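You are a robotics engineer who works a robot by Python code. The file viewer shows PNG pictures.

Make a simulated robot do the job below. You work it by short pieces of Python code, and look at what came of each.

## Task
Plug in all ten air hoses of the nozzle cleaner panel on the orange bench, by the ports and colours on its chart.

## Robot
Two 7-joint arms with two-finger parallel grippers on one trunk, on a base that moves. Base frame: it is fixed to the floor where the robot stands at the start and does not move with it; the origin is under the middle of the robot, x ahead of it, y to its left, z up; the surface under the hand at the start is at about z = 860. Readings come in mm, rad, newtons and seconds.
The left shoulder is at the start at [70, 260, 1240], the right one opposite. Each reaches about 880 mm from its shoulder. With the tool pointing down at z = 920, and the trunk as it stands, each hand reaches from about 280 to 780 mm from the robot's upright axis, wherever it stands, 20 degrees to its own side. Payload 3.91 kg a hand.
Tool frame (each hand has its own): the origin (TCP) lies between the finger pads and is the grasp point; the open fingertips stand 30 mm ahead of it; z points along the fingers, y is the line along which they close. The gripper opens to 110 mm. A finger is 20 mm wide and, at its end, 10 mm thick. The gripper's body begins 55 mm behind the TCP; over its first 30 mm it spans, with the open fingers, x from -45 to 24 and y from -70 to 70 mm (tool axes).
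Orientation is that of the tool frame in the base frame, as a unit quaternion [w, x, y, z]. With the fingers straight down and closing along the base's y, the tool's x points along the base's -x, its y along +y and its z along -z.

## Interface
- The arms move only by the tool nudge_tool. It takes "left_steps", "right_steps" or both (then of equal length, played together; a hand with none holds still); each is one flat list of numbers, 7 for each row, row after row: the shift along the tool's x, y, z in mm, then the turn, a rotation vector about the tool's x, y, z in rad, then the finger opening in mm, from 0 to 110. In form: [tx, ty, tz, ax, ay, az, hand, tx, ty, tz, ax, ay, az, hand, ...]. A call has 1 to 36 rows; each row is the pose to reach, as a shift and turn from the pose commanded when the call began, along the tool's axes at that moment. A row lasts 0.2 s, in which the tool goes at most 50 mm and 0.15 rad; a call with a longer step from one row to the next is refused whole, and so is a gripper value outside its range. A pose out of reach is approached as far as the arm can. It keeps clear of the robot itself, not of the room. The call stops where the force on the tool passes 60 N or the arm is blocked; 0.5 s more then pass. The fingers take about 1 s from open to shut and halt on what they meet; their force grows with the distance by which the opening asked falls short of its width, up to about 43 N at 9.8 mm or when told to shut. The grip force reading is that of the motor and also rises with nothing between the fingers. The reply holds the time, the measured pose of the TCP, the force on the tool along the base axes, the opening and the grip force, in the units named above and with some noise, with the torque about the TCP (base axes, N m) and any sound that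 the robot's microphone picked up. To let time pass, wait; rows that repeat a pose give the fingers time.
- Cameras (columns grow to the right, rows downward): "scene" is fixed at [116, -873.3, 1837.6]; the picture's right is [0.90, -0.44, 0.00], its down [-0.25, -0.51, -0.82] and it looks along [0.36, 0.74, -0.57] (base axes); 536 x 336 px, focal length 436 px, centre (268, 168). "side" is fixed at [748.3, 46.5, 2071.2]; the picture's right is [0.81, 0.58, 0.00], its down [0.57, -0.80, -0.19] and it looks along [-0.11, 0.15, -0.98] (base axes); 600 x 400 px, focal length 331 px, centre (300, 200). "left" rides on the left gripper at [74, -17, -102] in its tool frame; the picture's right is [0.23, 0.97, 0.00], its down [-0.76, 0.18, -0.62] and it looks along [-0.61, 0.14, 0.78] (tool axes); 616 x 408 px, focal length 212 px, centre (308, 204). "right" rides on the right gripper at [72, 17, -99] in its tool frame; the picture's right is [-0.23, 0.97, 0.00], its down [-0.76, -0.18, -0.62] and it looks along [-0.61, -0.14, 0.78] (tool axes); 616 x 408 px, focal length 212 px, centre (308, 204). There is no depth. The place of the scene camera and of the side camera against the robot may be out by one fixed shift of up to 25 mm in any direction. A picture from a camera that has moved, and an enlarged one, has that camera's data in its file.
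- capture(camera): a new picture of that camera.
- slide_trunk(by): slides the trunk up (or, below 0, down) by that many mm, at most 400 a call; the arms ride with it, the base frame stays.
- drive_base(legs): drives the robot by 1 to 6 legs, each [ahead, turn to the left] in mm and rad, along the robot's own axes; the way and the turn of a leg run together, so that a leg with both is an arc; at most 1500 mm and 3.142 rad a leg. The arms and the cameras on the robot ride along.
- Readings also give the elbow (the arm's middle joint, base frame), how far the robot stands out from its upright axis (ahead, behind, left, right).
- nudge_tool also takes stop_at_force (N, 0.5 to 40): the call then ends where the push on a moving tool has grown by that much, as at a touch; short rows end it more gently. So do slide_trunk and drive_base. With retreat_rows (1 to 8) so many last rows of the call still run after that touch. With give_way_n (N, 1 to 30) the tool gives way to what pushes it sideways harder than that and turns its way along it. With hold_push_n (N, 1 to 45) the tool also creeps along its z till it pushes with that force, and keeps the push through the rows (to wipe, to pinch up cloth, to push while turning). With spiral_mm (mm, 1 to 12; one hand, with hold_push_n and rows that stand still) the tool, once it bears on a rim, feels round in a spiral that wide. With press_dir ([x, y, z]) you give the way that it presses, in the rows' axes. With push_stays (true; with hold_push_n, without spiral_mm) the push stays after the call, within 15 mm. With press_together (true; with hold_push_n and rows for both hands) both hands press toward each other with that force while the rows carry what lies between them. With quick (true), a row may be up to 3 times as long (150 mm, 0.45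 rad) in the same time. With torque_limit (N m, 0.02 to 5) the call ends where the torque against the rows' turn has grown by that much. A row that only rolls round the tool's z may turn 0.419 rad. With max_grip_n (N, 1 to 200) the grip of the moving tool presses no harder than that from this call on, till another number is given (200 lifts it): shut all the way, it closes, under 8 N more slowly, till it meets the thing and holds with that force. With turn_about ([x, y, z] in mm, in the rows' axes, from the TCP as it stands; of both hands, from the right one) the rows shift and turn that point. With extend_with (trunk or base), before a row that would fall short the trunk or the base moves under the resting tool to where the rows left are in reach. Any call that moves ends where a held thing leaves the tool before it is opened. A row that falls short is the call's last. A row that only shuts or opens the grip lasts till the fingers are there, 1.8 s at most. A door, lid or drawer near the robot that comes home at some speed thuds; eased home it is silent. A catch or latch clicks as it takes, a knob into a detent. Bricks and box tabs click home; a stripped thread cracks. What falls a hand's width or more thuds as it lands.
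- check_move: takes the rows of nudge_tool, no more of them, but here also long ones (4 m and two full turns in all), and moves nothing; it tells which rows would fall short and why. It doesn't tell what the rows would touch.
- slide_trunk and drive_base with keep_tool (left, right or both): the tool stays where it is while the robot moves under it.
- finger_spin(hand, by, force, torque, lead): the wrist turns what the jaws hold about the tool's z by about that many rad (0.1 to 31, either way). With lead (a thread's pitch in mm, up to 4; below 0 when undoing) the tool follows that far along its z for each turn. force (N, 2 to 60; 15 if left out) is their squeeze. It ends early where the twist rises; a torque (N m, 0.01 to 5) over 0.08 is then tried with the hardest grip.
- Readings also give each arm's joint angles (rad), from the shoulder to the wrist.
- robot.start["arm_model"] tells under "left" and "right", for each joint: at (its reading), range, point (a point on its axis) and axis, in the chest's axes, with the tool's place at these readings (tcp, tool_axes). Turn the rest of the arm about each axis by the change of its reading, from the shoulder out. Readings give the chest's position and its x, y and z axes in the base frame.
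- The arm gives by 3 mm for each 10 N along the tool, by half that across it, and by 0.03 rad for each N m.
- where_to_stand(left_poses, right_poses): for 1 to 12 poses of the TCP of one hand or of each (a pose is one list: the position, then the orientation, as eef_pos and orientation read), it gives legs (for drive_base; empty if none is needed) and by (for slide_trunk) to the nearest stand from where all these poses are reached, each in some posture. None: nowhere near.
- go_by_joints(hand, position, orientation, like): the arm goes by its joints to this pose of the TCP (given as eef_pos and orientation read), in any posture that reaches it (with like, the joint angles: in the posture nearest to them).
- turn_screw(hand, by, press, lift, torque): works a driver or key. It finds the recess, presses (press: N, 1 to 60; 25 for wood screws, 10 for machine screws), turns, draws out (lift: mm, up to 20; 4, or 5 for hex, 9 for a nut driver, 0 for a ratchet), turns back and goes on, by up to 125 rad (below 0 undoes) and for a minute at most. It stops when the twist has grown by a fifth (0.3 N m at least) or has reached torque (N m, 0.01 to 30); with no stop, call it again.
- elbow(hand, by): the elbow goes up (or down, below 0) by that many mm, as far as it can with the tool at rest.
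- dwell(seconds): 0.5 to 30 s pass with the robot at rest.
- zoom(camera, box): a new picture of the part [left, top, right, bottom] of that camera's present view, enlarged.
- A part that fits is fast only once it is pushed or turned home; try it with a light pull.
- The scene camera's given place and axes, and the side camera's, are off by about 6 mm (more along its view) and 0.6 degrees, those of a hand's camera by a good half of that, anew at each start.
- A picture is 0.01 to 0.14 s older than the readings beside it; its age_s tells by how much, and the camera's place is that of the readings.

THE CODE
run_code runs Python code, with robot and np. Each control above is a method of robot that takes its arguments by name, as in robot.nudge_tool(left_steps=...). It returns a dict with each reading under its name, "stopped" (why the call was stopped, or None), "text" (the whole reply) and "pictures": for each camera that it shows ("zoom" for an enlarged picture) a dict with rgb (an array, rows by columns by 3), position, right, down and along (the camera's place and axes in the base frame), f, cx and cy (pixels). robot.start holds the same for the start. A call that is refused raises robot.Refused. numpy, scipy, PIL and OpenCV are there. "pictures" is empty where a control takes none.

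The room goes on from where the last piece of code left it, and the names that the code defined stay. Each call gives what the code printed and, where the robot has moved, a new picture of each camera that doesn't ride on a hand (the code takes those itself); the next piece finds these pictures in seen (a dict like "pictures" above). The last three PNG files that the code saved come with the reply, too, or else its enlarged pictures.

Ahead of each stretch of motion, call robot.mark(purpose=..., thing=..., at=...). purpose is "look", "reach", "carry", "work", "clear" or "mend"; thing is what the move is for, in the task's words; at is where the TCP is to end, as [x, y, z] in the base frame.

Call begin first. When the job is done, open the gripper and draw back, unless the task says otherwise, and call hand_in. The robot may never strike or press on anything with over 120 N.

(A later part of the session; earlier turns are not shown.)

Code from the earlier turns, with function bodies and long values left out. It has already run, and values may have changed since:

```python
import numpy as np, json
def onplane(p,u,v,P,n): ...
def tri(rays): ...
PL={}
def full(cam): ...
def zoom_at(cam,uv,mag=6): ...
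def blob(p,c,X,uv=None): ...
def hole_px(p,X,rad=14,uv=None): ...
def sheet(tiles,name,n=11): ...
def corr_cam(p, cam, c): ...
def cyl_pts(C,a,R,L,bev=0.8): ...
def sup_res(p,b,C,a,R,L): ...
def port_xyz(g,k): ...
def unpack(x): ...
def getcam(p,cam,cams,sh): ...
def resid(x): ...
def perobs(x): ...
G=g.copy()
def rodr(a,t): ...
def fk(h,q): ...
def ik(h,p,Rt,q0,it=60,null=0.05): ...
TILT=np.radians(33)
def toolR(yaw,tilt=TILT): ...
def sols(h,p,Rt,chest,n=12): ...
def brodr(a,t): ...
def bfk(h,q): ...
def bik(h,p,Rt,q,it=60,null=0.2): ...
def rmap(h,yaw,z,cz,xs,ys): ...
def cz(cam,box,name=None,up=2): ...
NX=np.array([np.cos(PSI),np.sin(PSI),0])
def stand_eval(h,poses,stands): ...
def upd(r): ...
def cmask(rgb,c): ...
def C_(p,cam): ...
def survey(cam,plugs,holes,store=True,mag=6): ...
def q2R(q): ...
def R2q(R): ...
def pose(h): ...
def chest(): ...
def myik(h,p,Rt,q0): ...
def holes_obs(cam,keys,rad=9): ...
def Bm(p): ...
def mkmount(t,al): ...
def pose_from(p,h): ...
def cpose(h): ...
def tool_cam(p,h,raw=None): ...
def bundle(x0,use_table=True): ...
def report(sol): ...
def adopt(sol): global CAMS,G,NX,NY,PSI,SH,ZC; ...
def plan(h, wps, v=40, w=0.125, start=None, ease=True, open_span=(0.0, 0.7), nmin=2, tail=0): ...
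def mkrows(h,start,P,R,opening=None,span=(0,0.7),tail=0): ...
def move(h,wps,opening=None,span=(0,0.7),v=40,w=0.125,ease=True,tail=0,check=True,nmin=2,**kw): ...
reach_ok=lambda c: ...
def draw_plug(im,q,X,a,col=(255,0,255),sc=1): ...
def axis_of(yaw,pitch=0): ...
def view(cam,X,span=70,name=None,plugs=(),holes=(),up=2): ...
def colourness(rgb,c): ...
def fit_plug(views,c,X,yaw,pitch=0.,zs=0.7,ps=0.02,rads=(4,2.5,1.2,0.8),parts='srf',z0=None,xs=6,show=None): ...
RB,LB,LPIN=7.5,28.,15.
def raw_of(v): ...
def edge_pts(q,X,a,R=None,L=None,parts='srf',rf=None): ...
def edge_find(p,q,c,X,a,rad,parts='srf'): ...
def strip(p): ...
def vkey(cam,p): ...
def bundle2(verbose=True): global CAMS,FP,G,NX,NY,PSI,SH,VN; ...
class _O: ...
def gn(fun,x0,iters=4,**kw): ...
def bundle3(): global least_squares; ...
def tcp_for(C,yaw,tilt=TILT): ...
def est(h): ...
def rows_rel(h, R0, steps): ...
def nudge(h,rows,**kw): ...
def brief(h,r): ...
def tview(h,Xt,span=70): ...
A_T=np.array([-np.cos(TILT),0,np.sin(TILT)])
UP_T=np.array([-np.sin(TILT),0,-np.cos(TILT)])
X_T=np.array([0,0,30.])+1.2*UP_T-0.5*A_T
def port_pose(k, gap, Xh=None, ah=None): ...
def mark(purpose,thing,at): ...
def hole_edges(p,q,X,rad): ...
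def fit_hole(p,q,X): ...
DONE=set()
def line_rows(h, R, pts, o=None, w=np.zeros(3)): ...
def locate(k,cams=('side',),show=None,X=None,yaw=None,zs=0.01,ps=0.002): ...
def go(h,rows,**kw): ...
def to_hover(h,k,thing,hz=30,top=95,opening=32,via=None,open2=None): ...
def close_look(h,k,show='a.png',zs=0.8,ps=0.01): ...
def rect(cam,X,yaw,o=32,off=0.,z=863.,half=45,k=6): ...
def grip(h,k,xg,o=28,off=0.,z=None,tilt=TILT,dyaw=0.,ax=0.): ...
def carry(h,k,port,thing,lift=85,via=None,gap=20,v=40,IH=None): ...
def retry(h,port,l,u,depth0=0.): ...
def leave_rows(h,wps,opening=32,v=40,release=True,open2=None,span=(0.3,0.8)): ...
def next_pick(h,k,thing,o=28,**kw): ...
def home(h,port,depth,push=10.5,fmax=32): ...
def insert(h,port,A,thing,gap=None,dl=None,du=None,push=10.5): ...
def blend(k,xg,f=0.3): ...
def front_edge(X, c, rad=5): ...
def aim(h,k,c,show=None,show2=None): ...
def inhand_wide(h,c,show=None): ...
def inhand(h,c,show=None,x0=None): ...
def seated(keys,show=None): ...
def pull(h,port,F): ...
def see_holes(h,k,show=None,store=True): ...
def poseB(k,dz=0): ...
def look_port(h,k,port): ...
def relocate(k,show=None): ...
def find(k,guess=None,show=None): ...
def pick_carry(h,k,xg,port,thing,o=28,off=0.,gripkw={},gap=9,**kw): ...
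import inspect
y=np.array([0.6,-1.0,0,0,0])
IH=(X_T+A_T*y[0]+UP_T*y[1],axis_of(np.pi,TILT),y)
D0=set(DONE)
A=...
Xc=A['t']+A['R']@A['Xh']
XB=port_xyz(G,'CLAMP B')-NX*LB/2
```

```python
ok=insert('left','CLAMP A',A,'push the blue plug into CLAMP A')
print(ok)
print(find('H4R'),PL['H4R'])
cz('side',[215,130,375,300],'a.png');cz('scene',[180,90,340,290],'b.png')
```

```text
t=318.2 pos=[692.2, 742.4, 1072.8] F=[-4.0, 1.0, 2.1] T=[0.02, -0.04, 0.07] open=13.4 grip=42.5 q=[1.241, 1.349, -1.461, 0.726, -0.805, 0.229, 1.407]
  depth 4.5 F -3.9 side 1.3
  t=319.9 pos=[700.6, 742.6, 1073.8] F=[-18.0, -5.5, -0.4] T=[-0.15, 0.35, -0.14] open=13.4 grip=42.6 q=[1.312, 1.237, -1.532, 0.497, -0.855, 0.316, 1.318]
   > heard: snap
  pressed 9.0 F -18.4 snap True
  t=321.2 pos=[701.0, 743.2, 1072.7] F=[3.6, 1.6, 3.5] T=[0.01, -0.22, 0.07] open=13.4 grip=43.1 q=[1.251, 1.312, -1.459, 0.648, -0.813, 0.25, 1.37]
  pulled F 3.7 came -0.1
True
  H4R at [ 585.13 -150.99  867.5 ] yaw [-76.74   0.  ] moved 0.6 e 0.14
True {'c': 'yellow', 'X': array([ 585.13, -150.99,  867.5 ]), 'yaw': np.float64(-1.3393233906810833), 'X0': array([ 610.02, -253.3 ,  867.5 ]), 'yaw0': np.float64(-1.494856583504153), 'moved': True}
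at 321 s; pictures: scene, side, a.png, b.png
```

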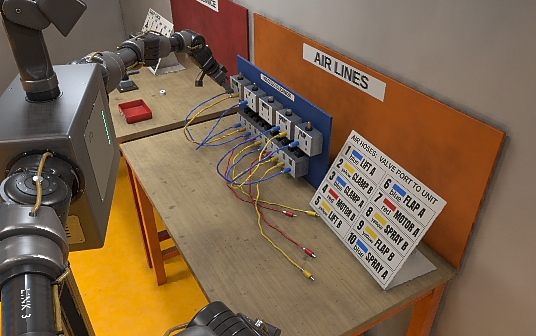

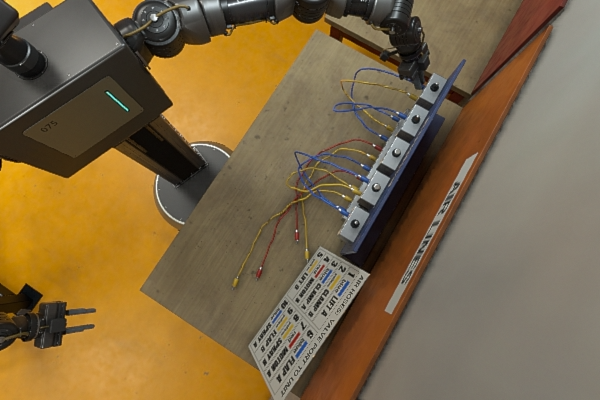

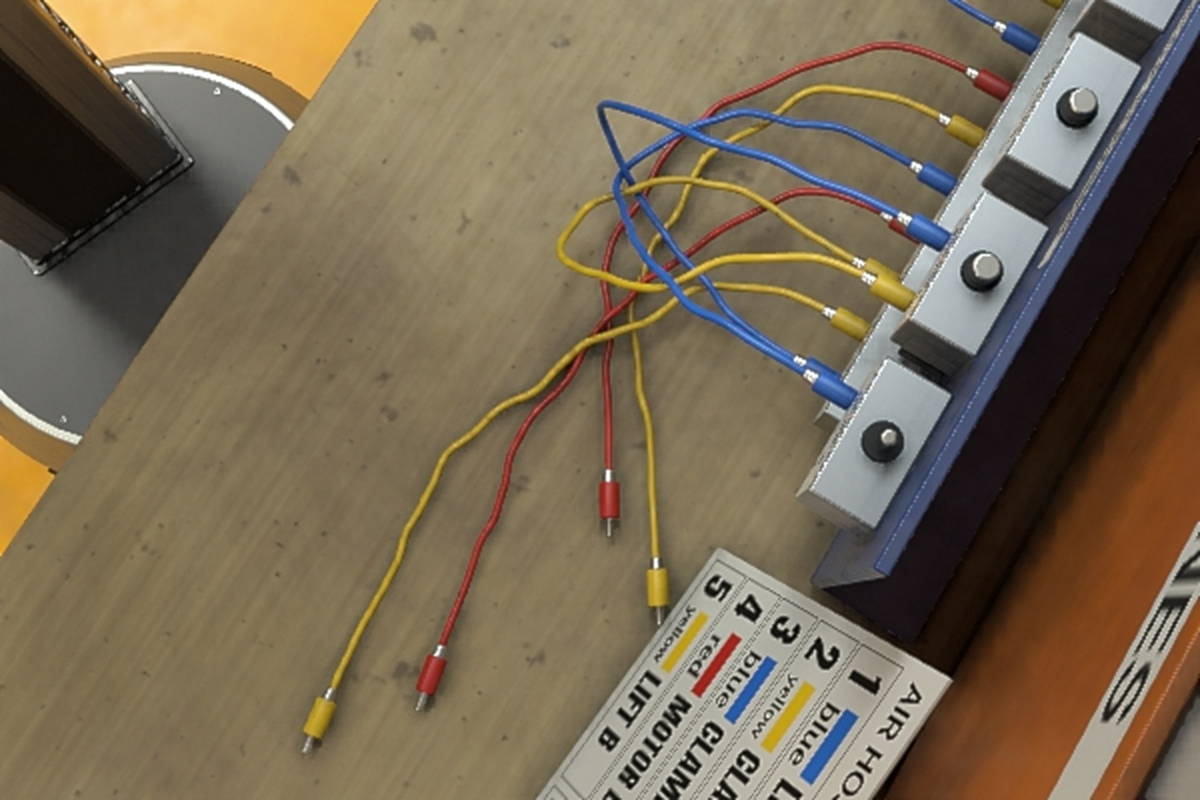

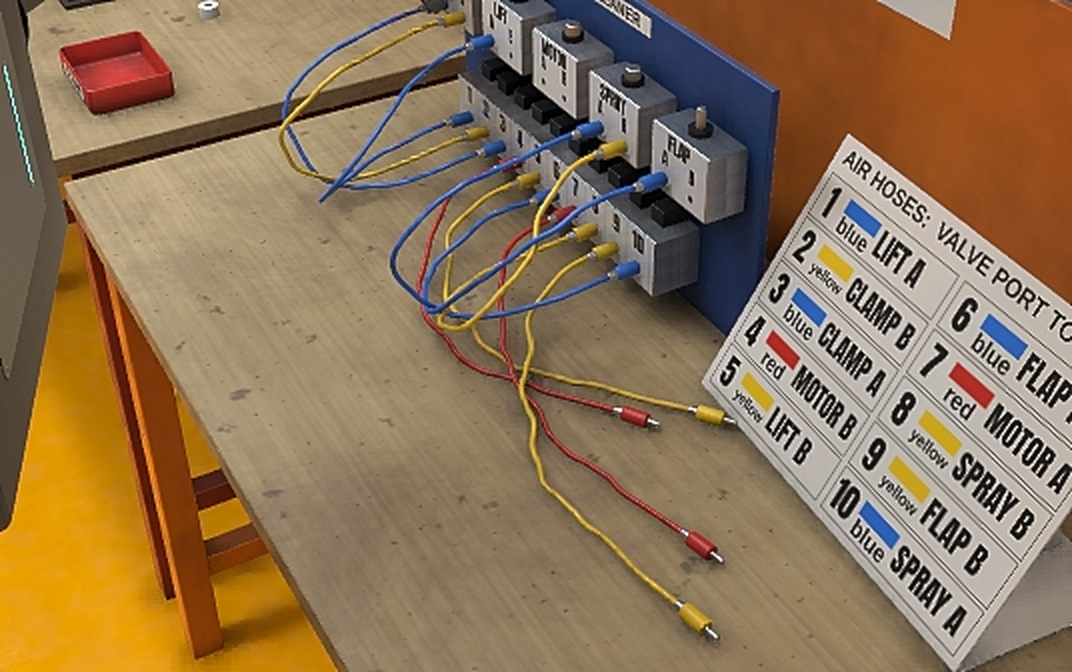

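```python
xg=next_pick('left','H4R','yellow plug of hose 9',via=[(np.array([610,660,1125.]),toolR(-0.1)),(np.array([550,400,1125.]),toolR(-0.55)),(np.array([550,50,1050.]),toolR(-1.05))],o=28)
```

```text
t=327.8 pos=[579.3, -135.5, 926.1] F=[-1.0, 0.8, -0.7] T=[0.03, -0.03, -0.01] open=32.4 grip=0.0 q=[1.11, 0.169, -1.534, 1.168, -0.747, -0.262, 1.26]
  H4R close: along -1.6 across -0.7 up 0.5 yaw 0.0 pitch -0.7 e 0.33
at 328 s; pictures: scene, side, a.png, b.png
```

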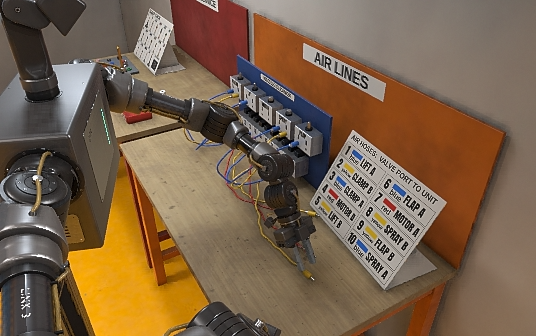

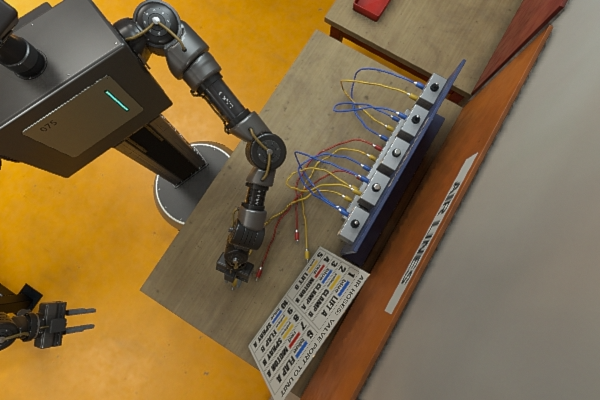

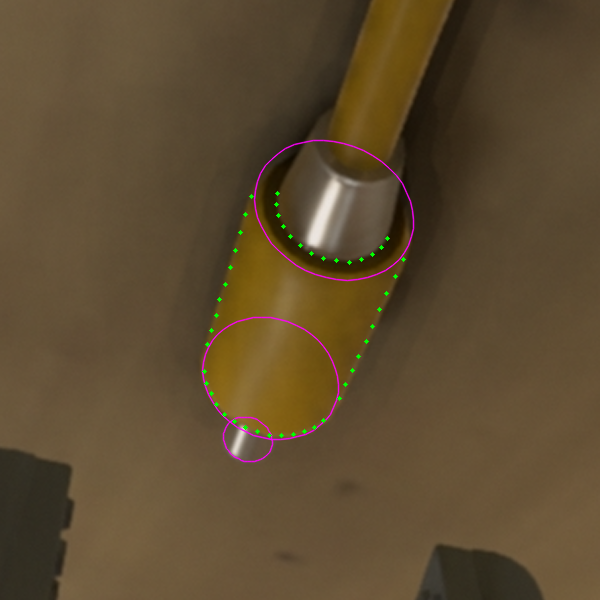

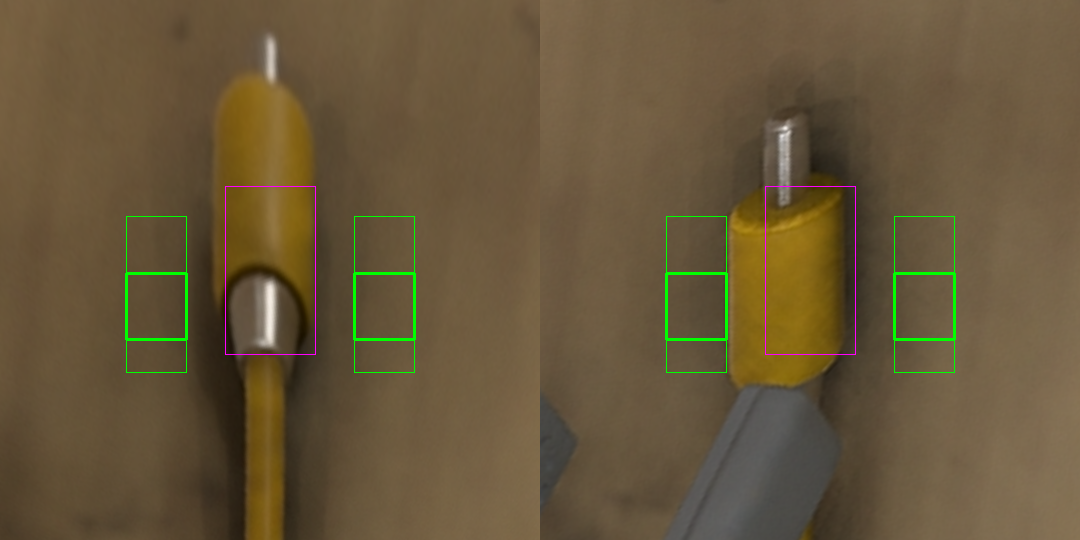

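```python
A=pick_carry('left','H4R',blend('H4R',xg,0.4),'FLAP B','yellow plug of hose 9 to FLAP B',o=28,gap=9,v=34,
  via=[(np.array([545,-70,985.]),toolR(-1.15)),(np.array([520,90,1060.]),toolR(-0.7)),(np.array([610,192,1088.]),toolR(-0.12))])
```

```text
t=329.9 pos=[581.4, -136.3, 889.9] F=[0.7, 0.7, 0.4] T=[-0.01, -0.02, -0.03] open=28.5 grip=0.0 q=[1.061, 0.141, -1.559, 1.063, -0.672, -0.222, 1.173]
  t=330.4 pos=[582.6, -133.8, 890.9] F=[0.7, -0.2, -0.2] T=[0.02, -0.01, -0.03] open=13.5 grip=43.5 q=[1.061, 0.143, -1.557, 1.066, -0.674, -0.222, 1.173]
   > left_mean force: [-0.35, 0.3, -0.04]
   > right_mean force: [0.36, 0.2, 0.29]
  in hand: axial 1.5 up -0.7 side 0.0 pitch(down+) -0.2 yaw -0.6 cost 4.0
  t=334.9 pos=[714.2, 189.7, 1072.2] F=[-0.2, 0.7, -0.8] T=[0.02, -0.01, 0.0] open=13.5 grip=42.6 q=[1.504, 0.672, -1.698, 1.62, -1.229, -0.613, 2.813]
  in hand: axial 1.0 up -0.6 side 0.0 pitch(down+) -0.1 yaw -0.5 cost 0.7
  holes [('FLAP B', 0.3, -1.3, 3.69, 19)]
  gap hand 12.8 top 14.1 (8.4) -> ahead 13.9 left 0.9 up -1.9; plug yaw off 0.7 pitch up 0.0; holes 1
at 335 s; pictures: scene, side, a.png, c.png
```

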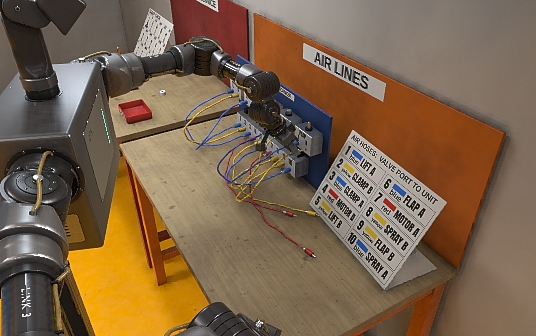

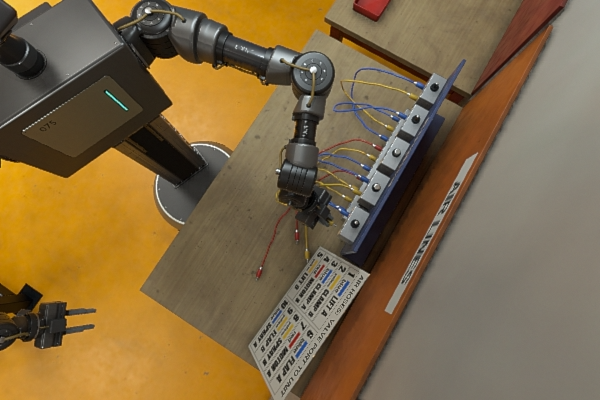

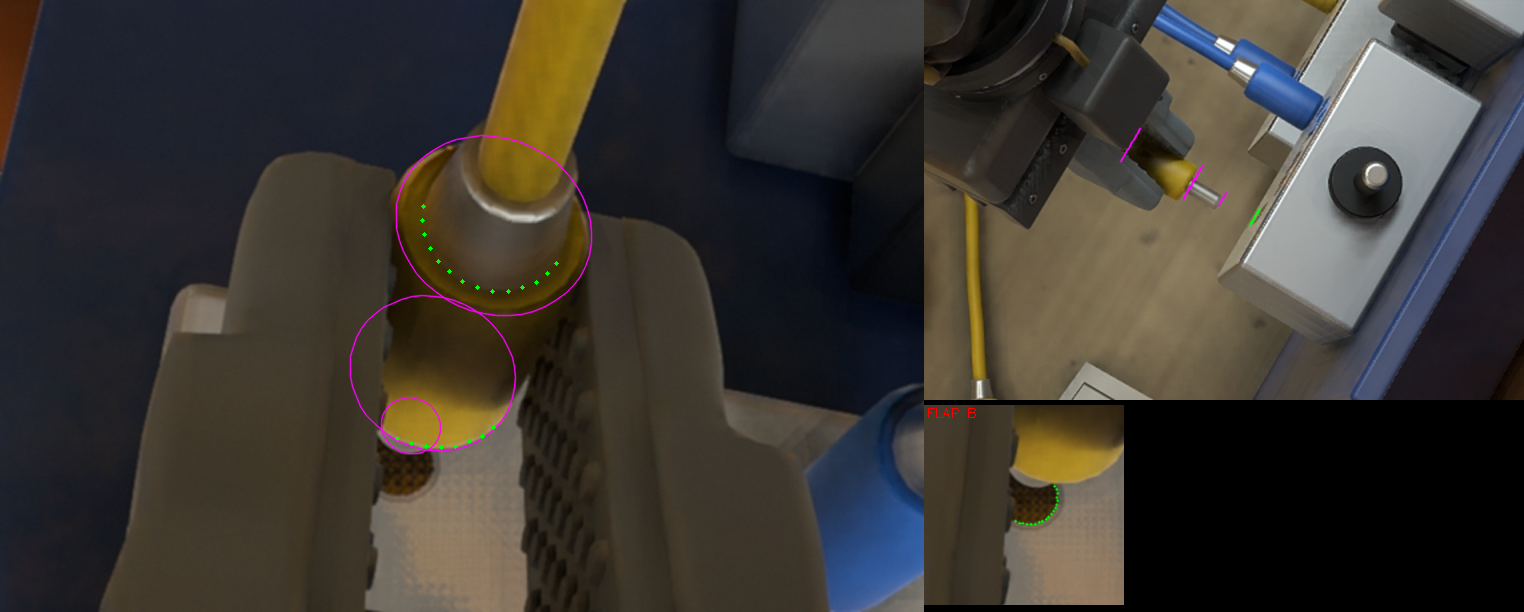

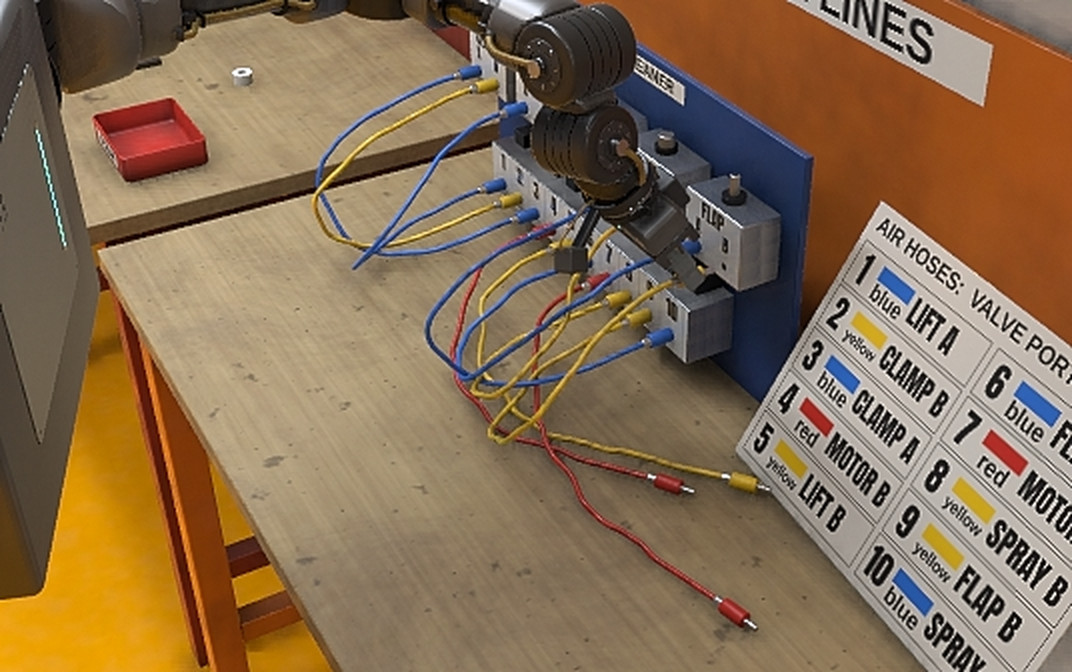

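```python
ok=insert('left','FLAP B',A,'push the yellow plug into FLAP B')
print(ok)
print(find('H3R'),PL['H3R'])
cz('side',[215,130,375,300],'a.png');cz('scene',[180,90,340,290],'b.png')
```

```text
t=336.5 pos=[731.9, 191.4, 1072.1] F=[-2.4, -0.8, -2.5] T=[-0.01, 0.16, 0.02] open=13.5 grip=43.1 q=[1.499, 0.661, -1.695, 1.534, -1.183, -0.583, 2.724]
  depth 4.3 F -2.5 side -0.6
  t=338.2 pos=[742.9, 192.4, 1072.9] F=[-17.9, 0.5, -1.1] T=[-0.04, 0.32, 0.05] open=13.5 grip=42.8 q=[1.496, 0.648, -1.689, 1.463, -1.157, -0.553, 2.662]
   > heard: snap
  pressed 10.2 F -17.8 snap True
  t=339.3 pos=[743.5, 192.6, 1070.9] F=[0.6, 1.0, 1.8] T=[0.09, -0.14, 0.09] open=13.5 grip=42.9 q=[1.494, 0.656, -1.686, 1.499, -1.164, -0.586, 2.691]
  pulled F 0.7 came 0.1
  t=339.7 pos=[743.4, 192.6, 1070.8] F=[3.6, 0.2, 0.7] T=[0.0, -0.15, 0.02] open=13.5 grip=42.9 q=[1.492, 0.66, -1.686, 1.506, -1.164, -0.59, 2.695]
  pulled F 3.6 came 0.3
True
  H3R at [633.72 -77.7  867.5 ] yaw [-73.97   0.  ] moved 0.8 e 0.11
True {'c': 'red', 'X': array([633.72, -77.7 , 867.5 ]), 'yaw': np.float64(-1.2910420459460261), 'X0': array([ 654.78, -177.31,  867.5 ]), 'yaw0': np.float64(-1.491211610353072), 'moved': True}
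at 340 s; pictures: scene, side, a.png, b.png
```

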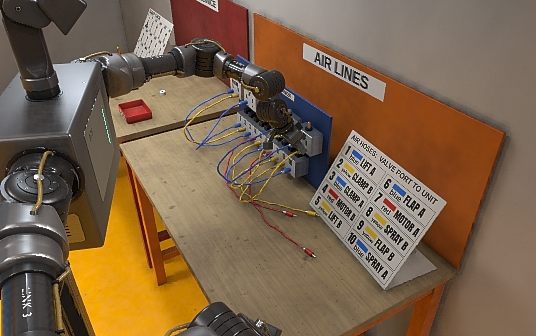

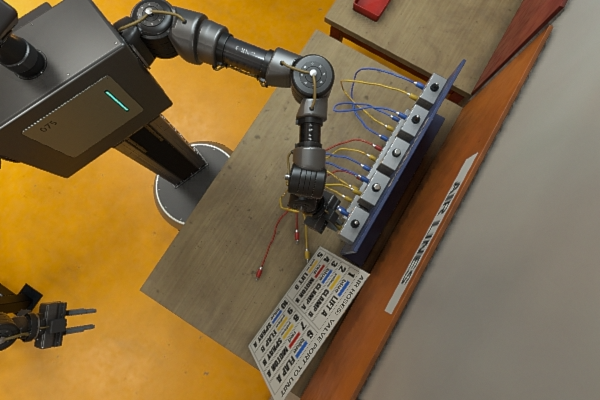

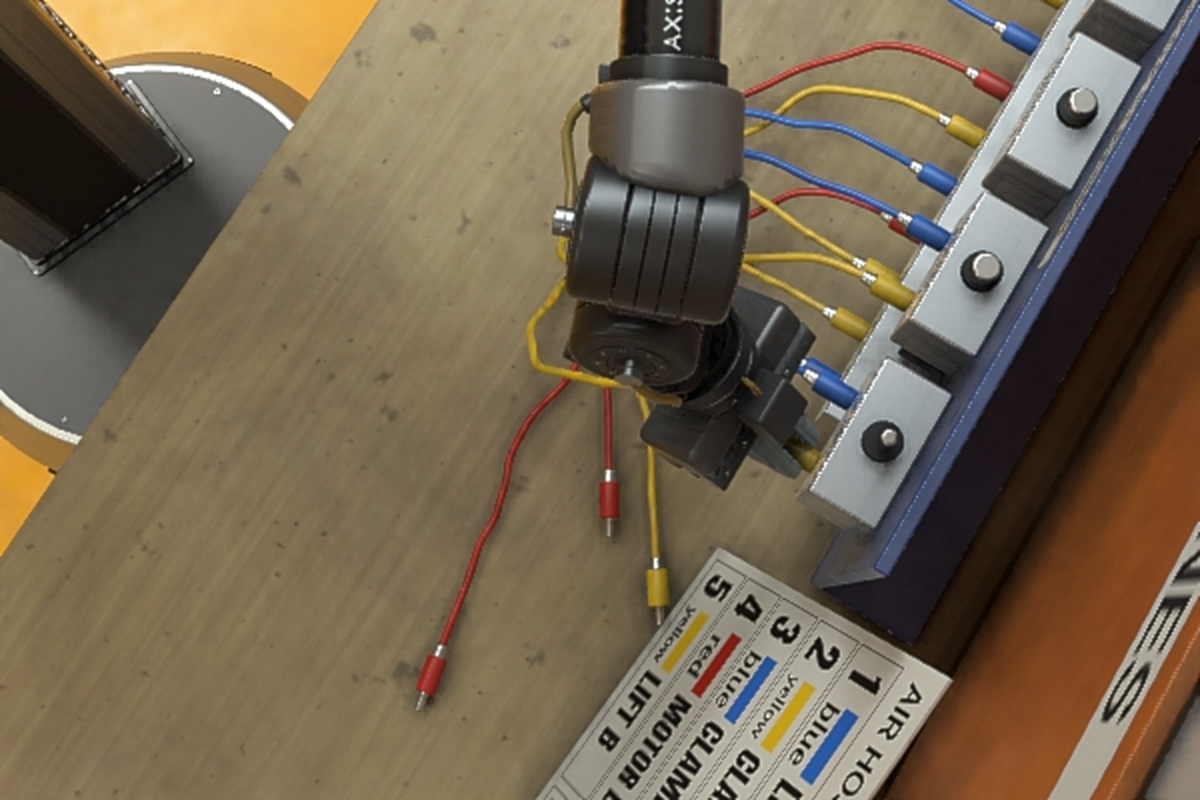

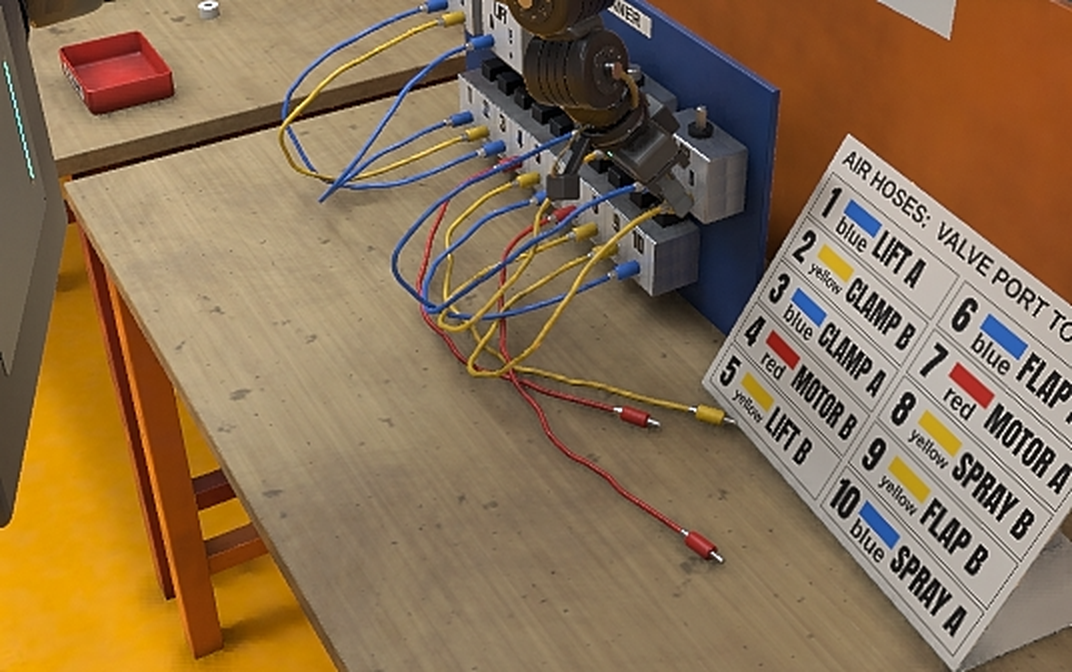

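```python
xg=next_pick('left','H3R','red plug of hose 7',via=[(np.array([660,70,1085.]),toolR(-0.6))],o=28)
cz('side',[235,130,365,250],'c.png')
print(seated(['FLAP B','FLAP A','CLAMP A'],None))
```

```text
t=343.6 pos=[626.2, -63.1, 923.1] F=[0.1, -0.1, -0.4] T=[0.01, 0.03, 0.01] open=32.4 grip=0.0 q=[1.241, 0.305, -1.801, 1.215, -0.581, -0.087, 1.384]
  H3R close: along -3.5 across -0.3 up 1.8 yaw 0.1 pitch -0.7 e 0.54
  FLAP B: out 0.5 side -1.7 e 0.12
  FLAP A: out 0.3 side -1.3 e 0.10
  CLAMP A: out 0.4 side 1.6 e 0.19
None
at 344 s; pictures: scene, side, a.png, b.png, c.png
```

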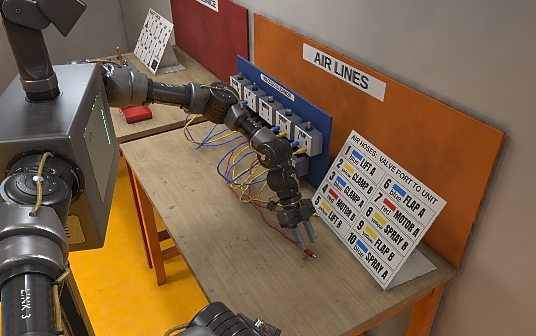

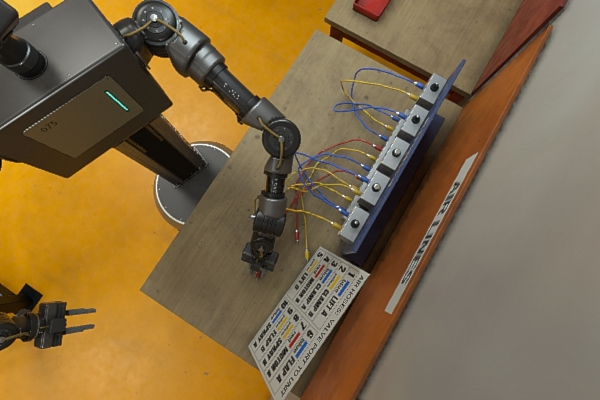

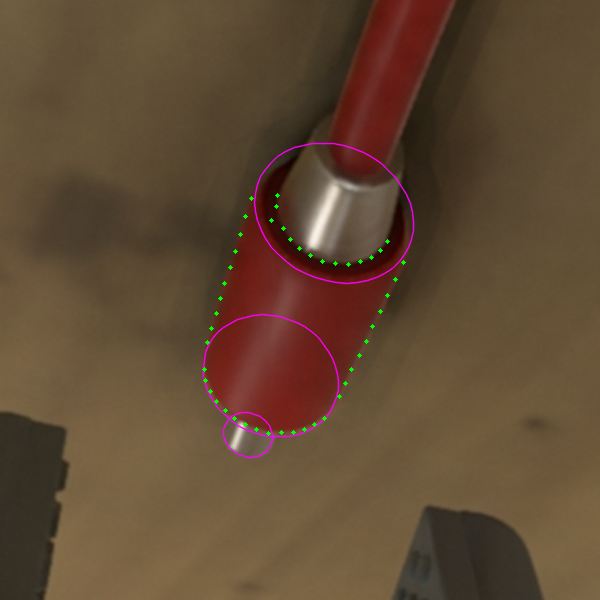

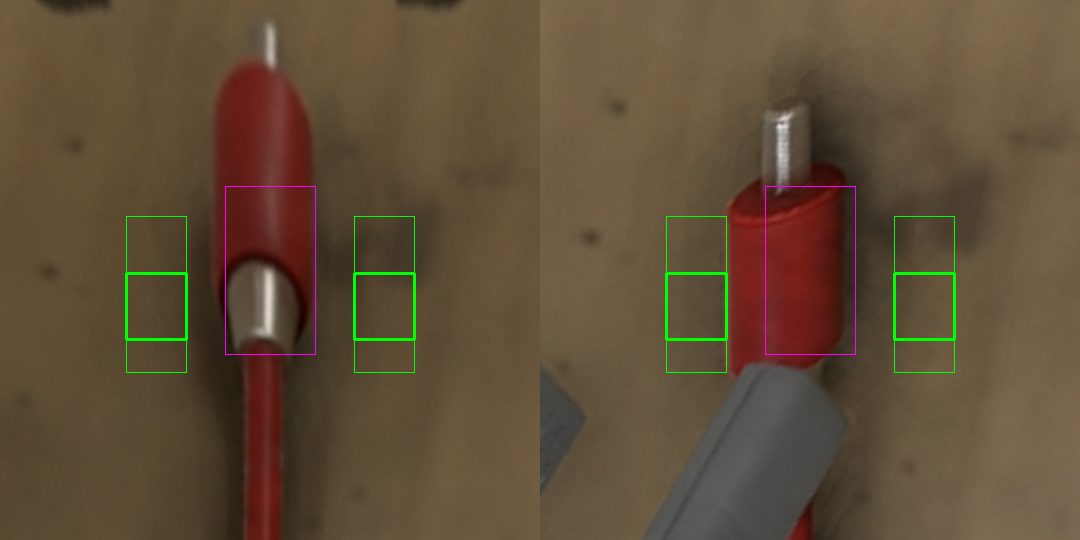

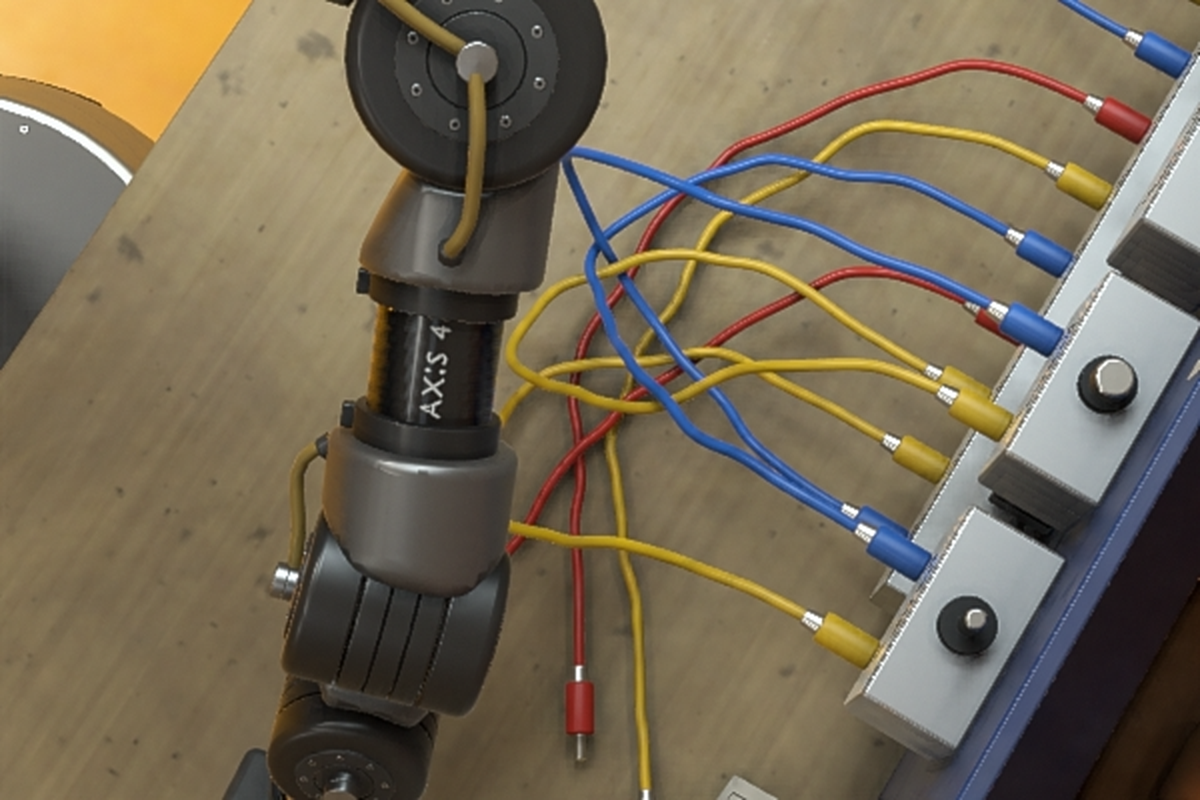

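```python
A=pick_carry('left','H3R',blend('H3R',xg,0.4),'MOTOR A','red plug of hose 7 to MOTOR A',o=28,gap=9,v=34,
  via=[(np.array([535,0,945.]),toolR(-1.2)),(np.array([445,200,950.]),toolR(-0.9)),(np.array([440,420,1005.]),toolR(-0.42)),(np.array([570,484,1080.]),toolR(-0.02))])
```

```text
t=345.6 pos=[629.7, -61.2, 890.3] F=[0.0, -0.5, 0.7] T=[-0.03, 0.01, -0.04] open=28.8 grip=0.0 q=[1.182, 0.281, -1.81, 1.126, -0.527, -0.072, 1.332]
  t=346.1 pos=[629.6, -61.5, 890.7] F=[0.3, 0.2, 0.0] T=[0.03, -0.02, 0.01] open=13.5 grip=43.2 q=[1.183, 0.281, -1.808, 1.126, -0.529, -0.072, 1.332]
   > left_mean force: [0.09, 0.0, 0.04]
   > right_mean force: [0.2, -0.36, -0.3]
  in hand: axial 1.4 up -0.3 side 0.0 pitch(down+) -0.5 yaw -0.1 cost 3.2
  t=352.5 pos=[694.4, 489.6, 1075.2] F=[0.3, 0.6, -1.0] T=[-0.03, 0.02, -0.01] open=13.5 grip=42.9 q=[1.168, 1.333, -1.314, 1.614, -0.939, -0.407, 2.059]
  in hand: axial 1.5 up -0.4 side 0.0 pitch(down+) -0.5 yaw 0.1 cost 2.0
  holes [('LIFT B', -0.3, -0.4, 3.67, 48), ('MOTOR B', 0.6, -0.6, 3.69, 48)]
  gap hand 10.7 top 11.4 (7.3) -> ahead 11.3 left 0.5 up -3.3; plug yaw off 0.1 pitch up 0.2; holes 2
at 353 s; pictures: scene, side, a.png, c.png
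```

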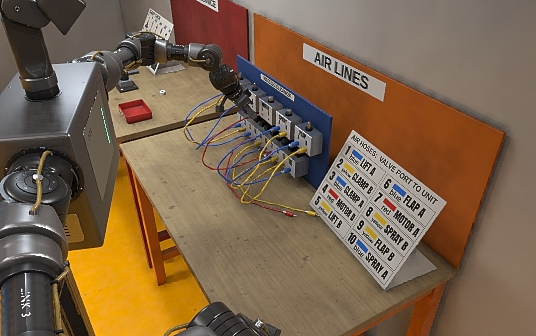

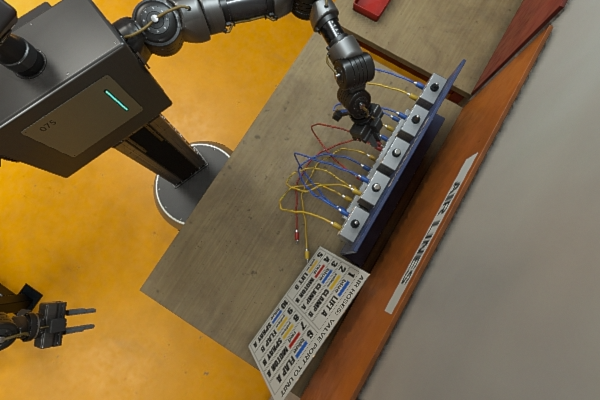

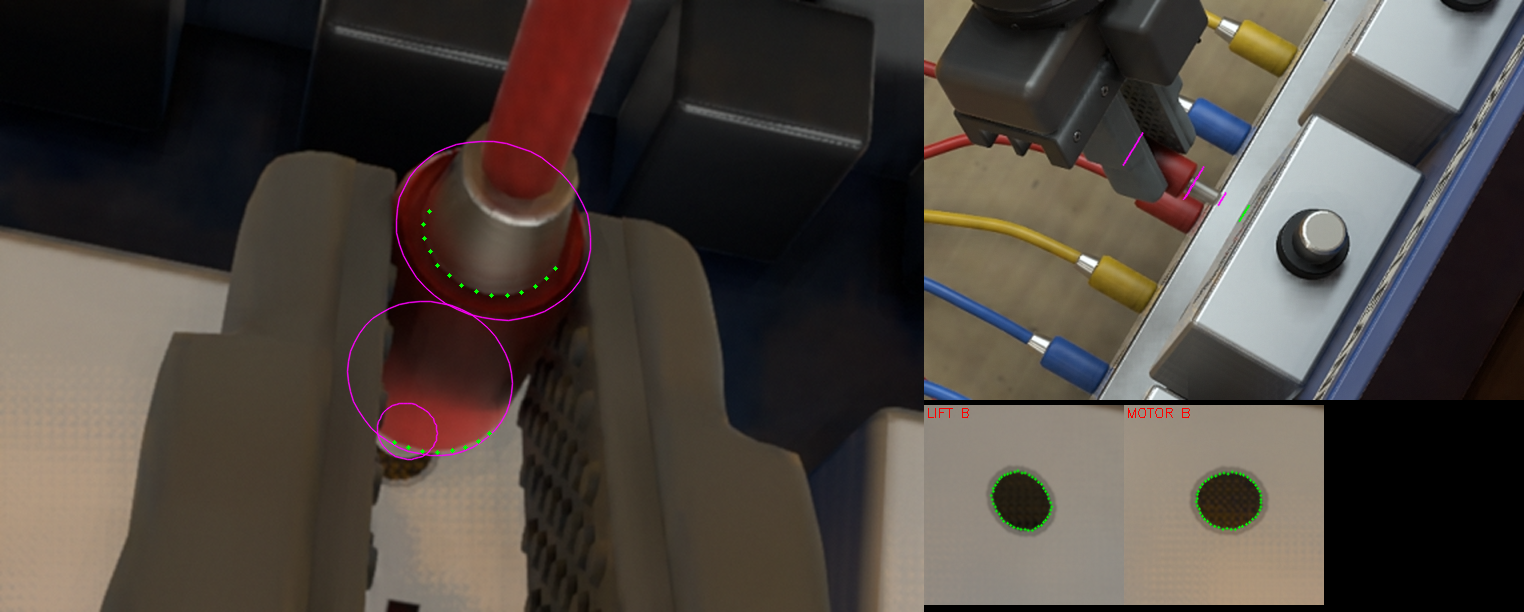

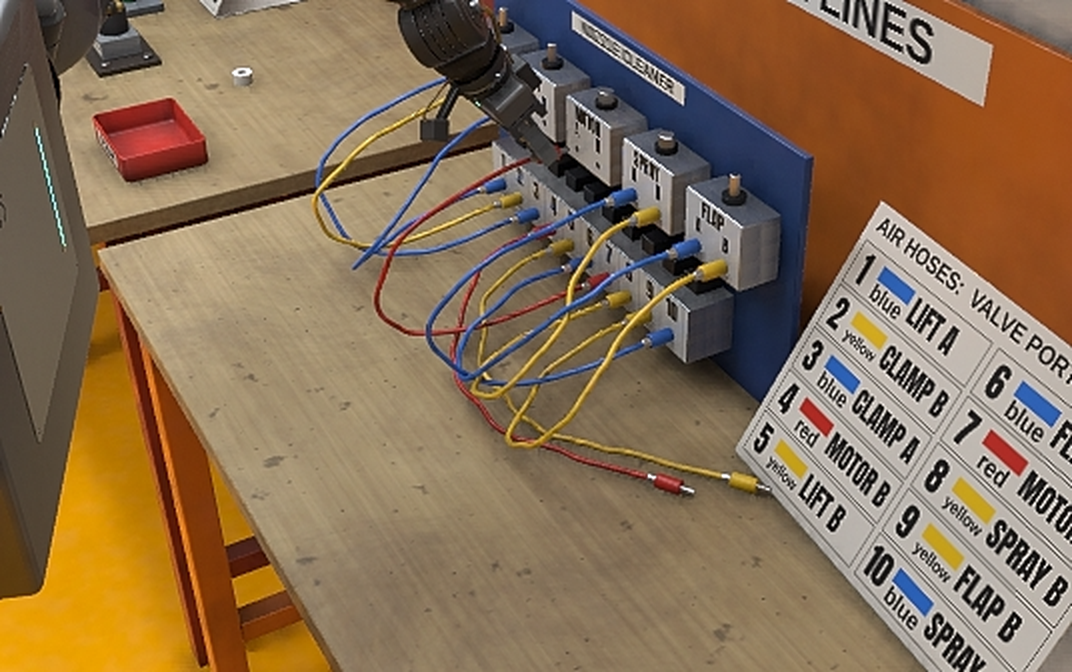

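```python
ok=insert('left','MOTOR A',A,'push the red plug into MOTOR A')
print(ok)
print(find('H2R'),PL['H2R']);print(find('H1R'),PL['H1R'])
pa=cz('side',[250,130,370,275],'a.png');pb=cz('scene',[205,120,335,235],'b.png')
```

```text
t=354.3 pos=[710.7, 490.5, 1071.0] F=[-3.9, 0.1, 0.9] T=[-0.02, 0.03, 0.01] open=13.5 grip=42.9 q=[1.175, 1.293, -1.309, 1.534, -0.937, -0.389, 2.019]
  depth 4.0 F -3.9 side 0.4
  t=356.0 pos=[720.8, 491.7, 1072.6] F=[-20.4, -4.0, 0.7] T=[-0.11, 0.29, 0.0] open=13.5 grip=43.2 q=[1.232, 1.258, -1.368, 1.457, -0.939, -0.353, 1.993]
   > heard: snap
  pressed 10.3 F -20.6 snap True
  t=357.4 pos=[719.3, 492.6, 1071.3] F=[3.4, 0.2, 1.3] T=[0.0, -0.12, 0.04] open=13.5 grip=43.2 q=[1.216, 1.285, -1.363, 1.51, -0.915, -0.377, 2.011]
  pulled F 3.4 came -1.1
True
  H2R at [666.04 105.99 867.5 ] yaw [-53.62  -0.  ] moved 0.2 e 0.13
True {'c': 'red', 'X': array([666.04, 105.99, 867.5 ]), 'yaw': np.float64(-0.9358519927640268), 'X0': array([663.26, 129.84, 867.5 ]), 'yaw0': np.float64(-1.4860443709698412), 'moved': True}
  H1R at [734.62  73.6  867.5 ] yaw [-50.58   0.  ] moved 0.1 e 0.17
True {'c': 'yellow', 'X': array([734.62,  73.6 , 867.5 ]), 'yaw': np.float64(-0.88272821591826), 'X0': array([692.48, 149.63, 867.5 ]), 'yaw0': np.float64(-1.4956058535485794), 'moved': True}
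at 357 s; pictures: scene, side, a.png, b.png
```

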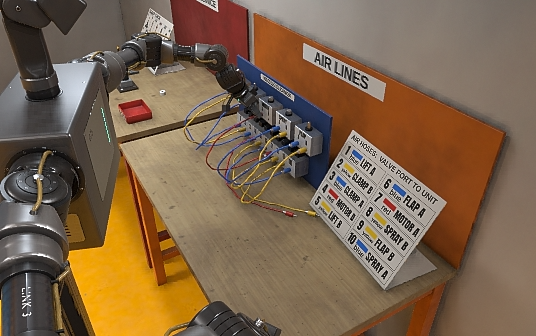

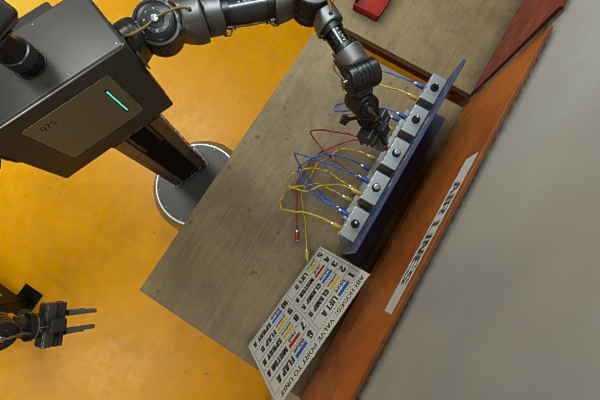

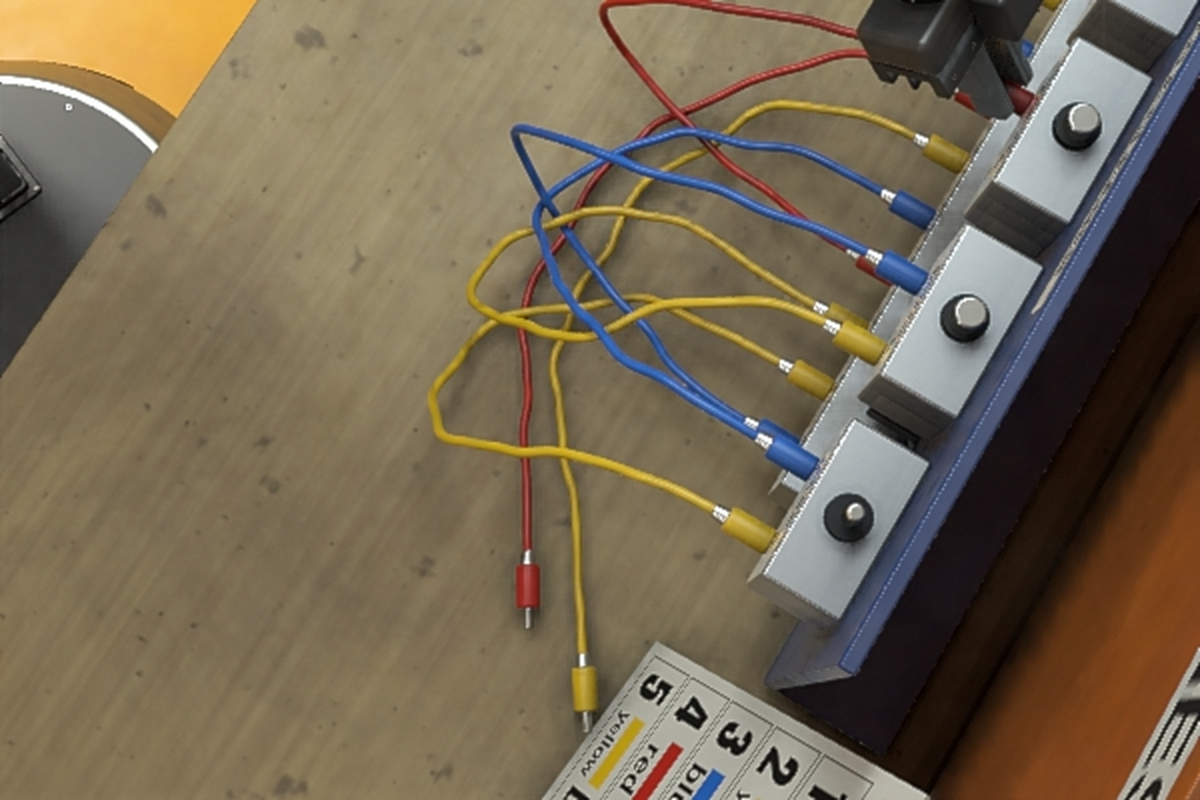

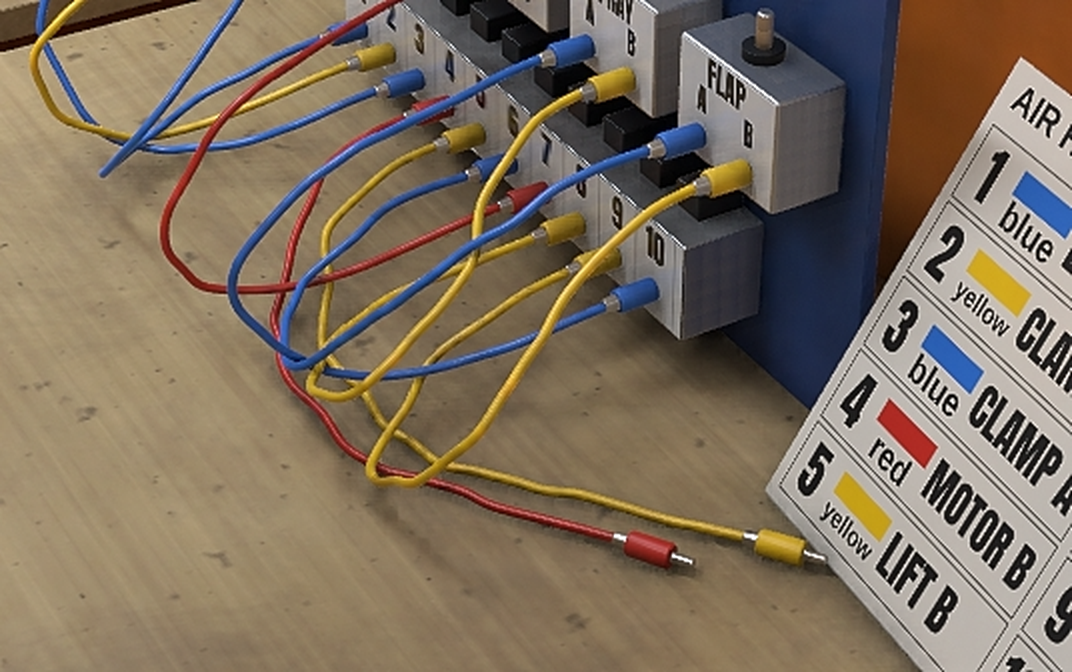

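```python
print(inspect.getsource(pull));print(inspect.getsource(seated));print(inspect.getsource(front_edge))
XB=port_xyz(G,'MOTOR A')-NX*LB/2
view('side',XB,50,'c.png',[(XB,NX)],[],up=2)
print(front_edge(port_xyz(G,'MOTOR A'),'red'))
print(type(pa),pa.keys() if isinstance(pa,dict) else None)
```

```text
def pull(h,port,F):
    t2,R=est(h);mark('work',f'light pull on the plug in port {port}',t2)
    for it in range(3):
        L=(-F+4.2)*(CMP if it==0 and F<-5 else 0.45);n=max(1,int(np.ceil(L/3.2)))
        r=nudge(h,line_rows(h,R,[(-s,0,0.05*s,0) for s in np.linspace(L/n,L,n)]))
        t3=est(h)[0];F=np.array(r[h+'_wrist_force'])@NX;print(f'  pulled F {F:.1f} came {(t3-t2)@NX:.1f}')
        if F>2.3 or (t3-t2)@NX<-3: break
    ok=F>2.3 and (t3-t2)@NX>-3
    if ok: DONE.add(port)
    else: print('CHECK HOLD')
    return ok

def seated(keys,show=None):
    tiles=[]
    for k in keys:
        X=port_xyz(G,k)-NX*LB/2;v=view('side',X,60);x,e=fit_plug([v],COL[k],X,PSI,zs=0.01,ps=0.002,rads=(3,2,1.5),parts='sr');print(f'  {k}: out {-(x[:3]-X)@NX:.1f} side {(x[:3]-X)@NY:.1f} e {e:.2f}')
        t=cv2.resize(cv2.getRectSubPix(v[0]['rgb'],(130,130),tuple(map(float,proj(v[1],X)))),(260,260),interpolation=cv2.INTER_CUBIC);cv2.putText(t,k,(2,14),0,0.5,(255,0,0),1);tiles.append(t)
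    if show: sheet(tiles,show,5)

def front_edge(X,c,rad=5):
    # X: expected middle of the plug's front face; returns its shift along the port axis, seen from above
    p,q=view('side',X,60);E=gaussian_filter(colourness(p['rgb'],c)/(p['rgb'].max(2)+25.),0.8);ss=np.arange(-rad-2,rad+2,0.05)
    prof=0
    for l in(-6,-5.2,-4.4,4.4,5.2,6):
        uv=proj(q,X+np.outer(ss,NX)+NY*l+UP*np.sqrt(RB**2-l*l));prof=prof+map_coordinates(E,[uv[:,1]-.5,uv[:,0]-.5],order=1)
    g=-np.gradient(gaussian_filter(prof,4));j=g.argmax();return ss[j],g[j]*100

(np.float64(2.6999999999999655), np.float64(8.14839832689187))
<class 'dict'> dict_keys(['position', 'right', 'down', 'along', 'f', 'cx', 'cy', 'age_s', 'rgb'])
at 357 s; pictures: c.png
```

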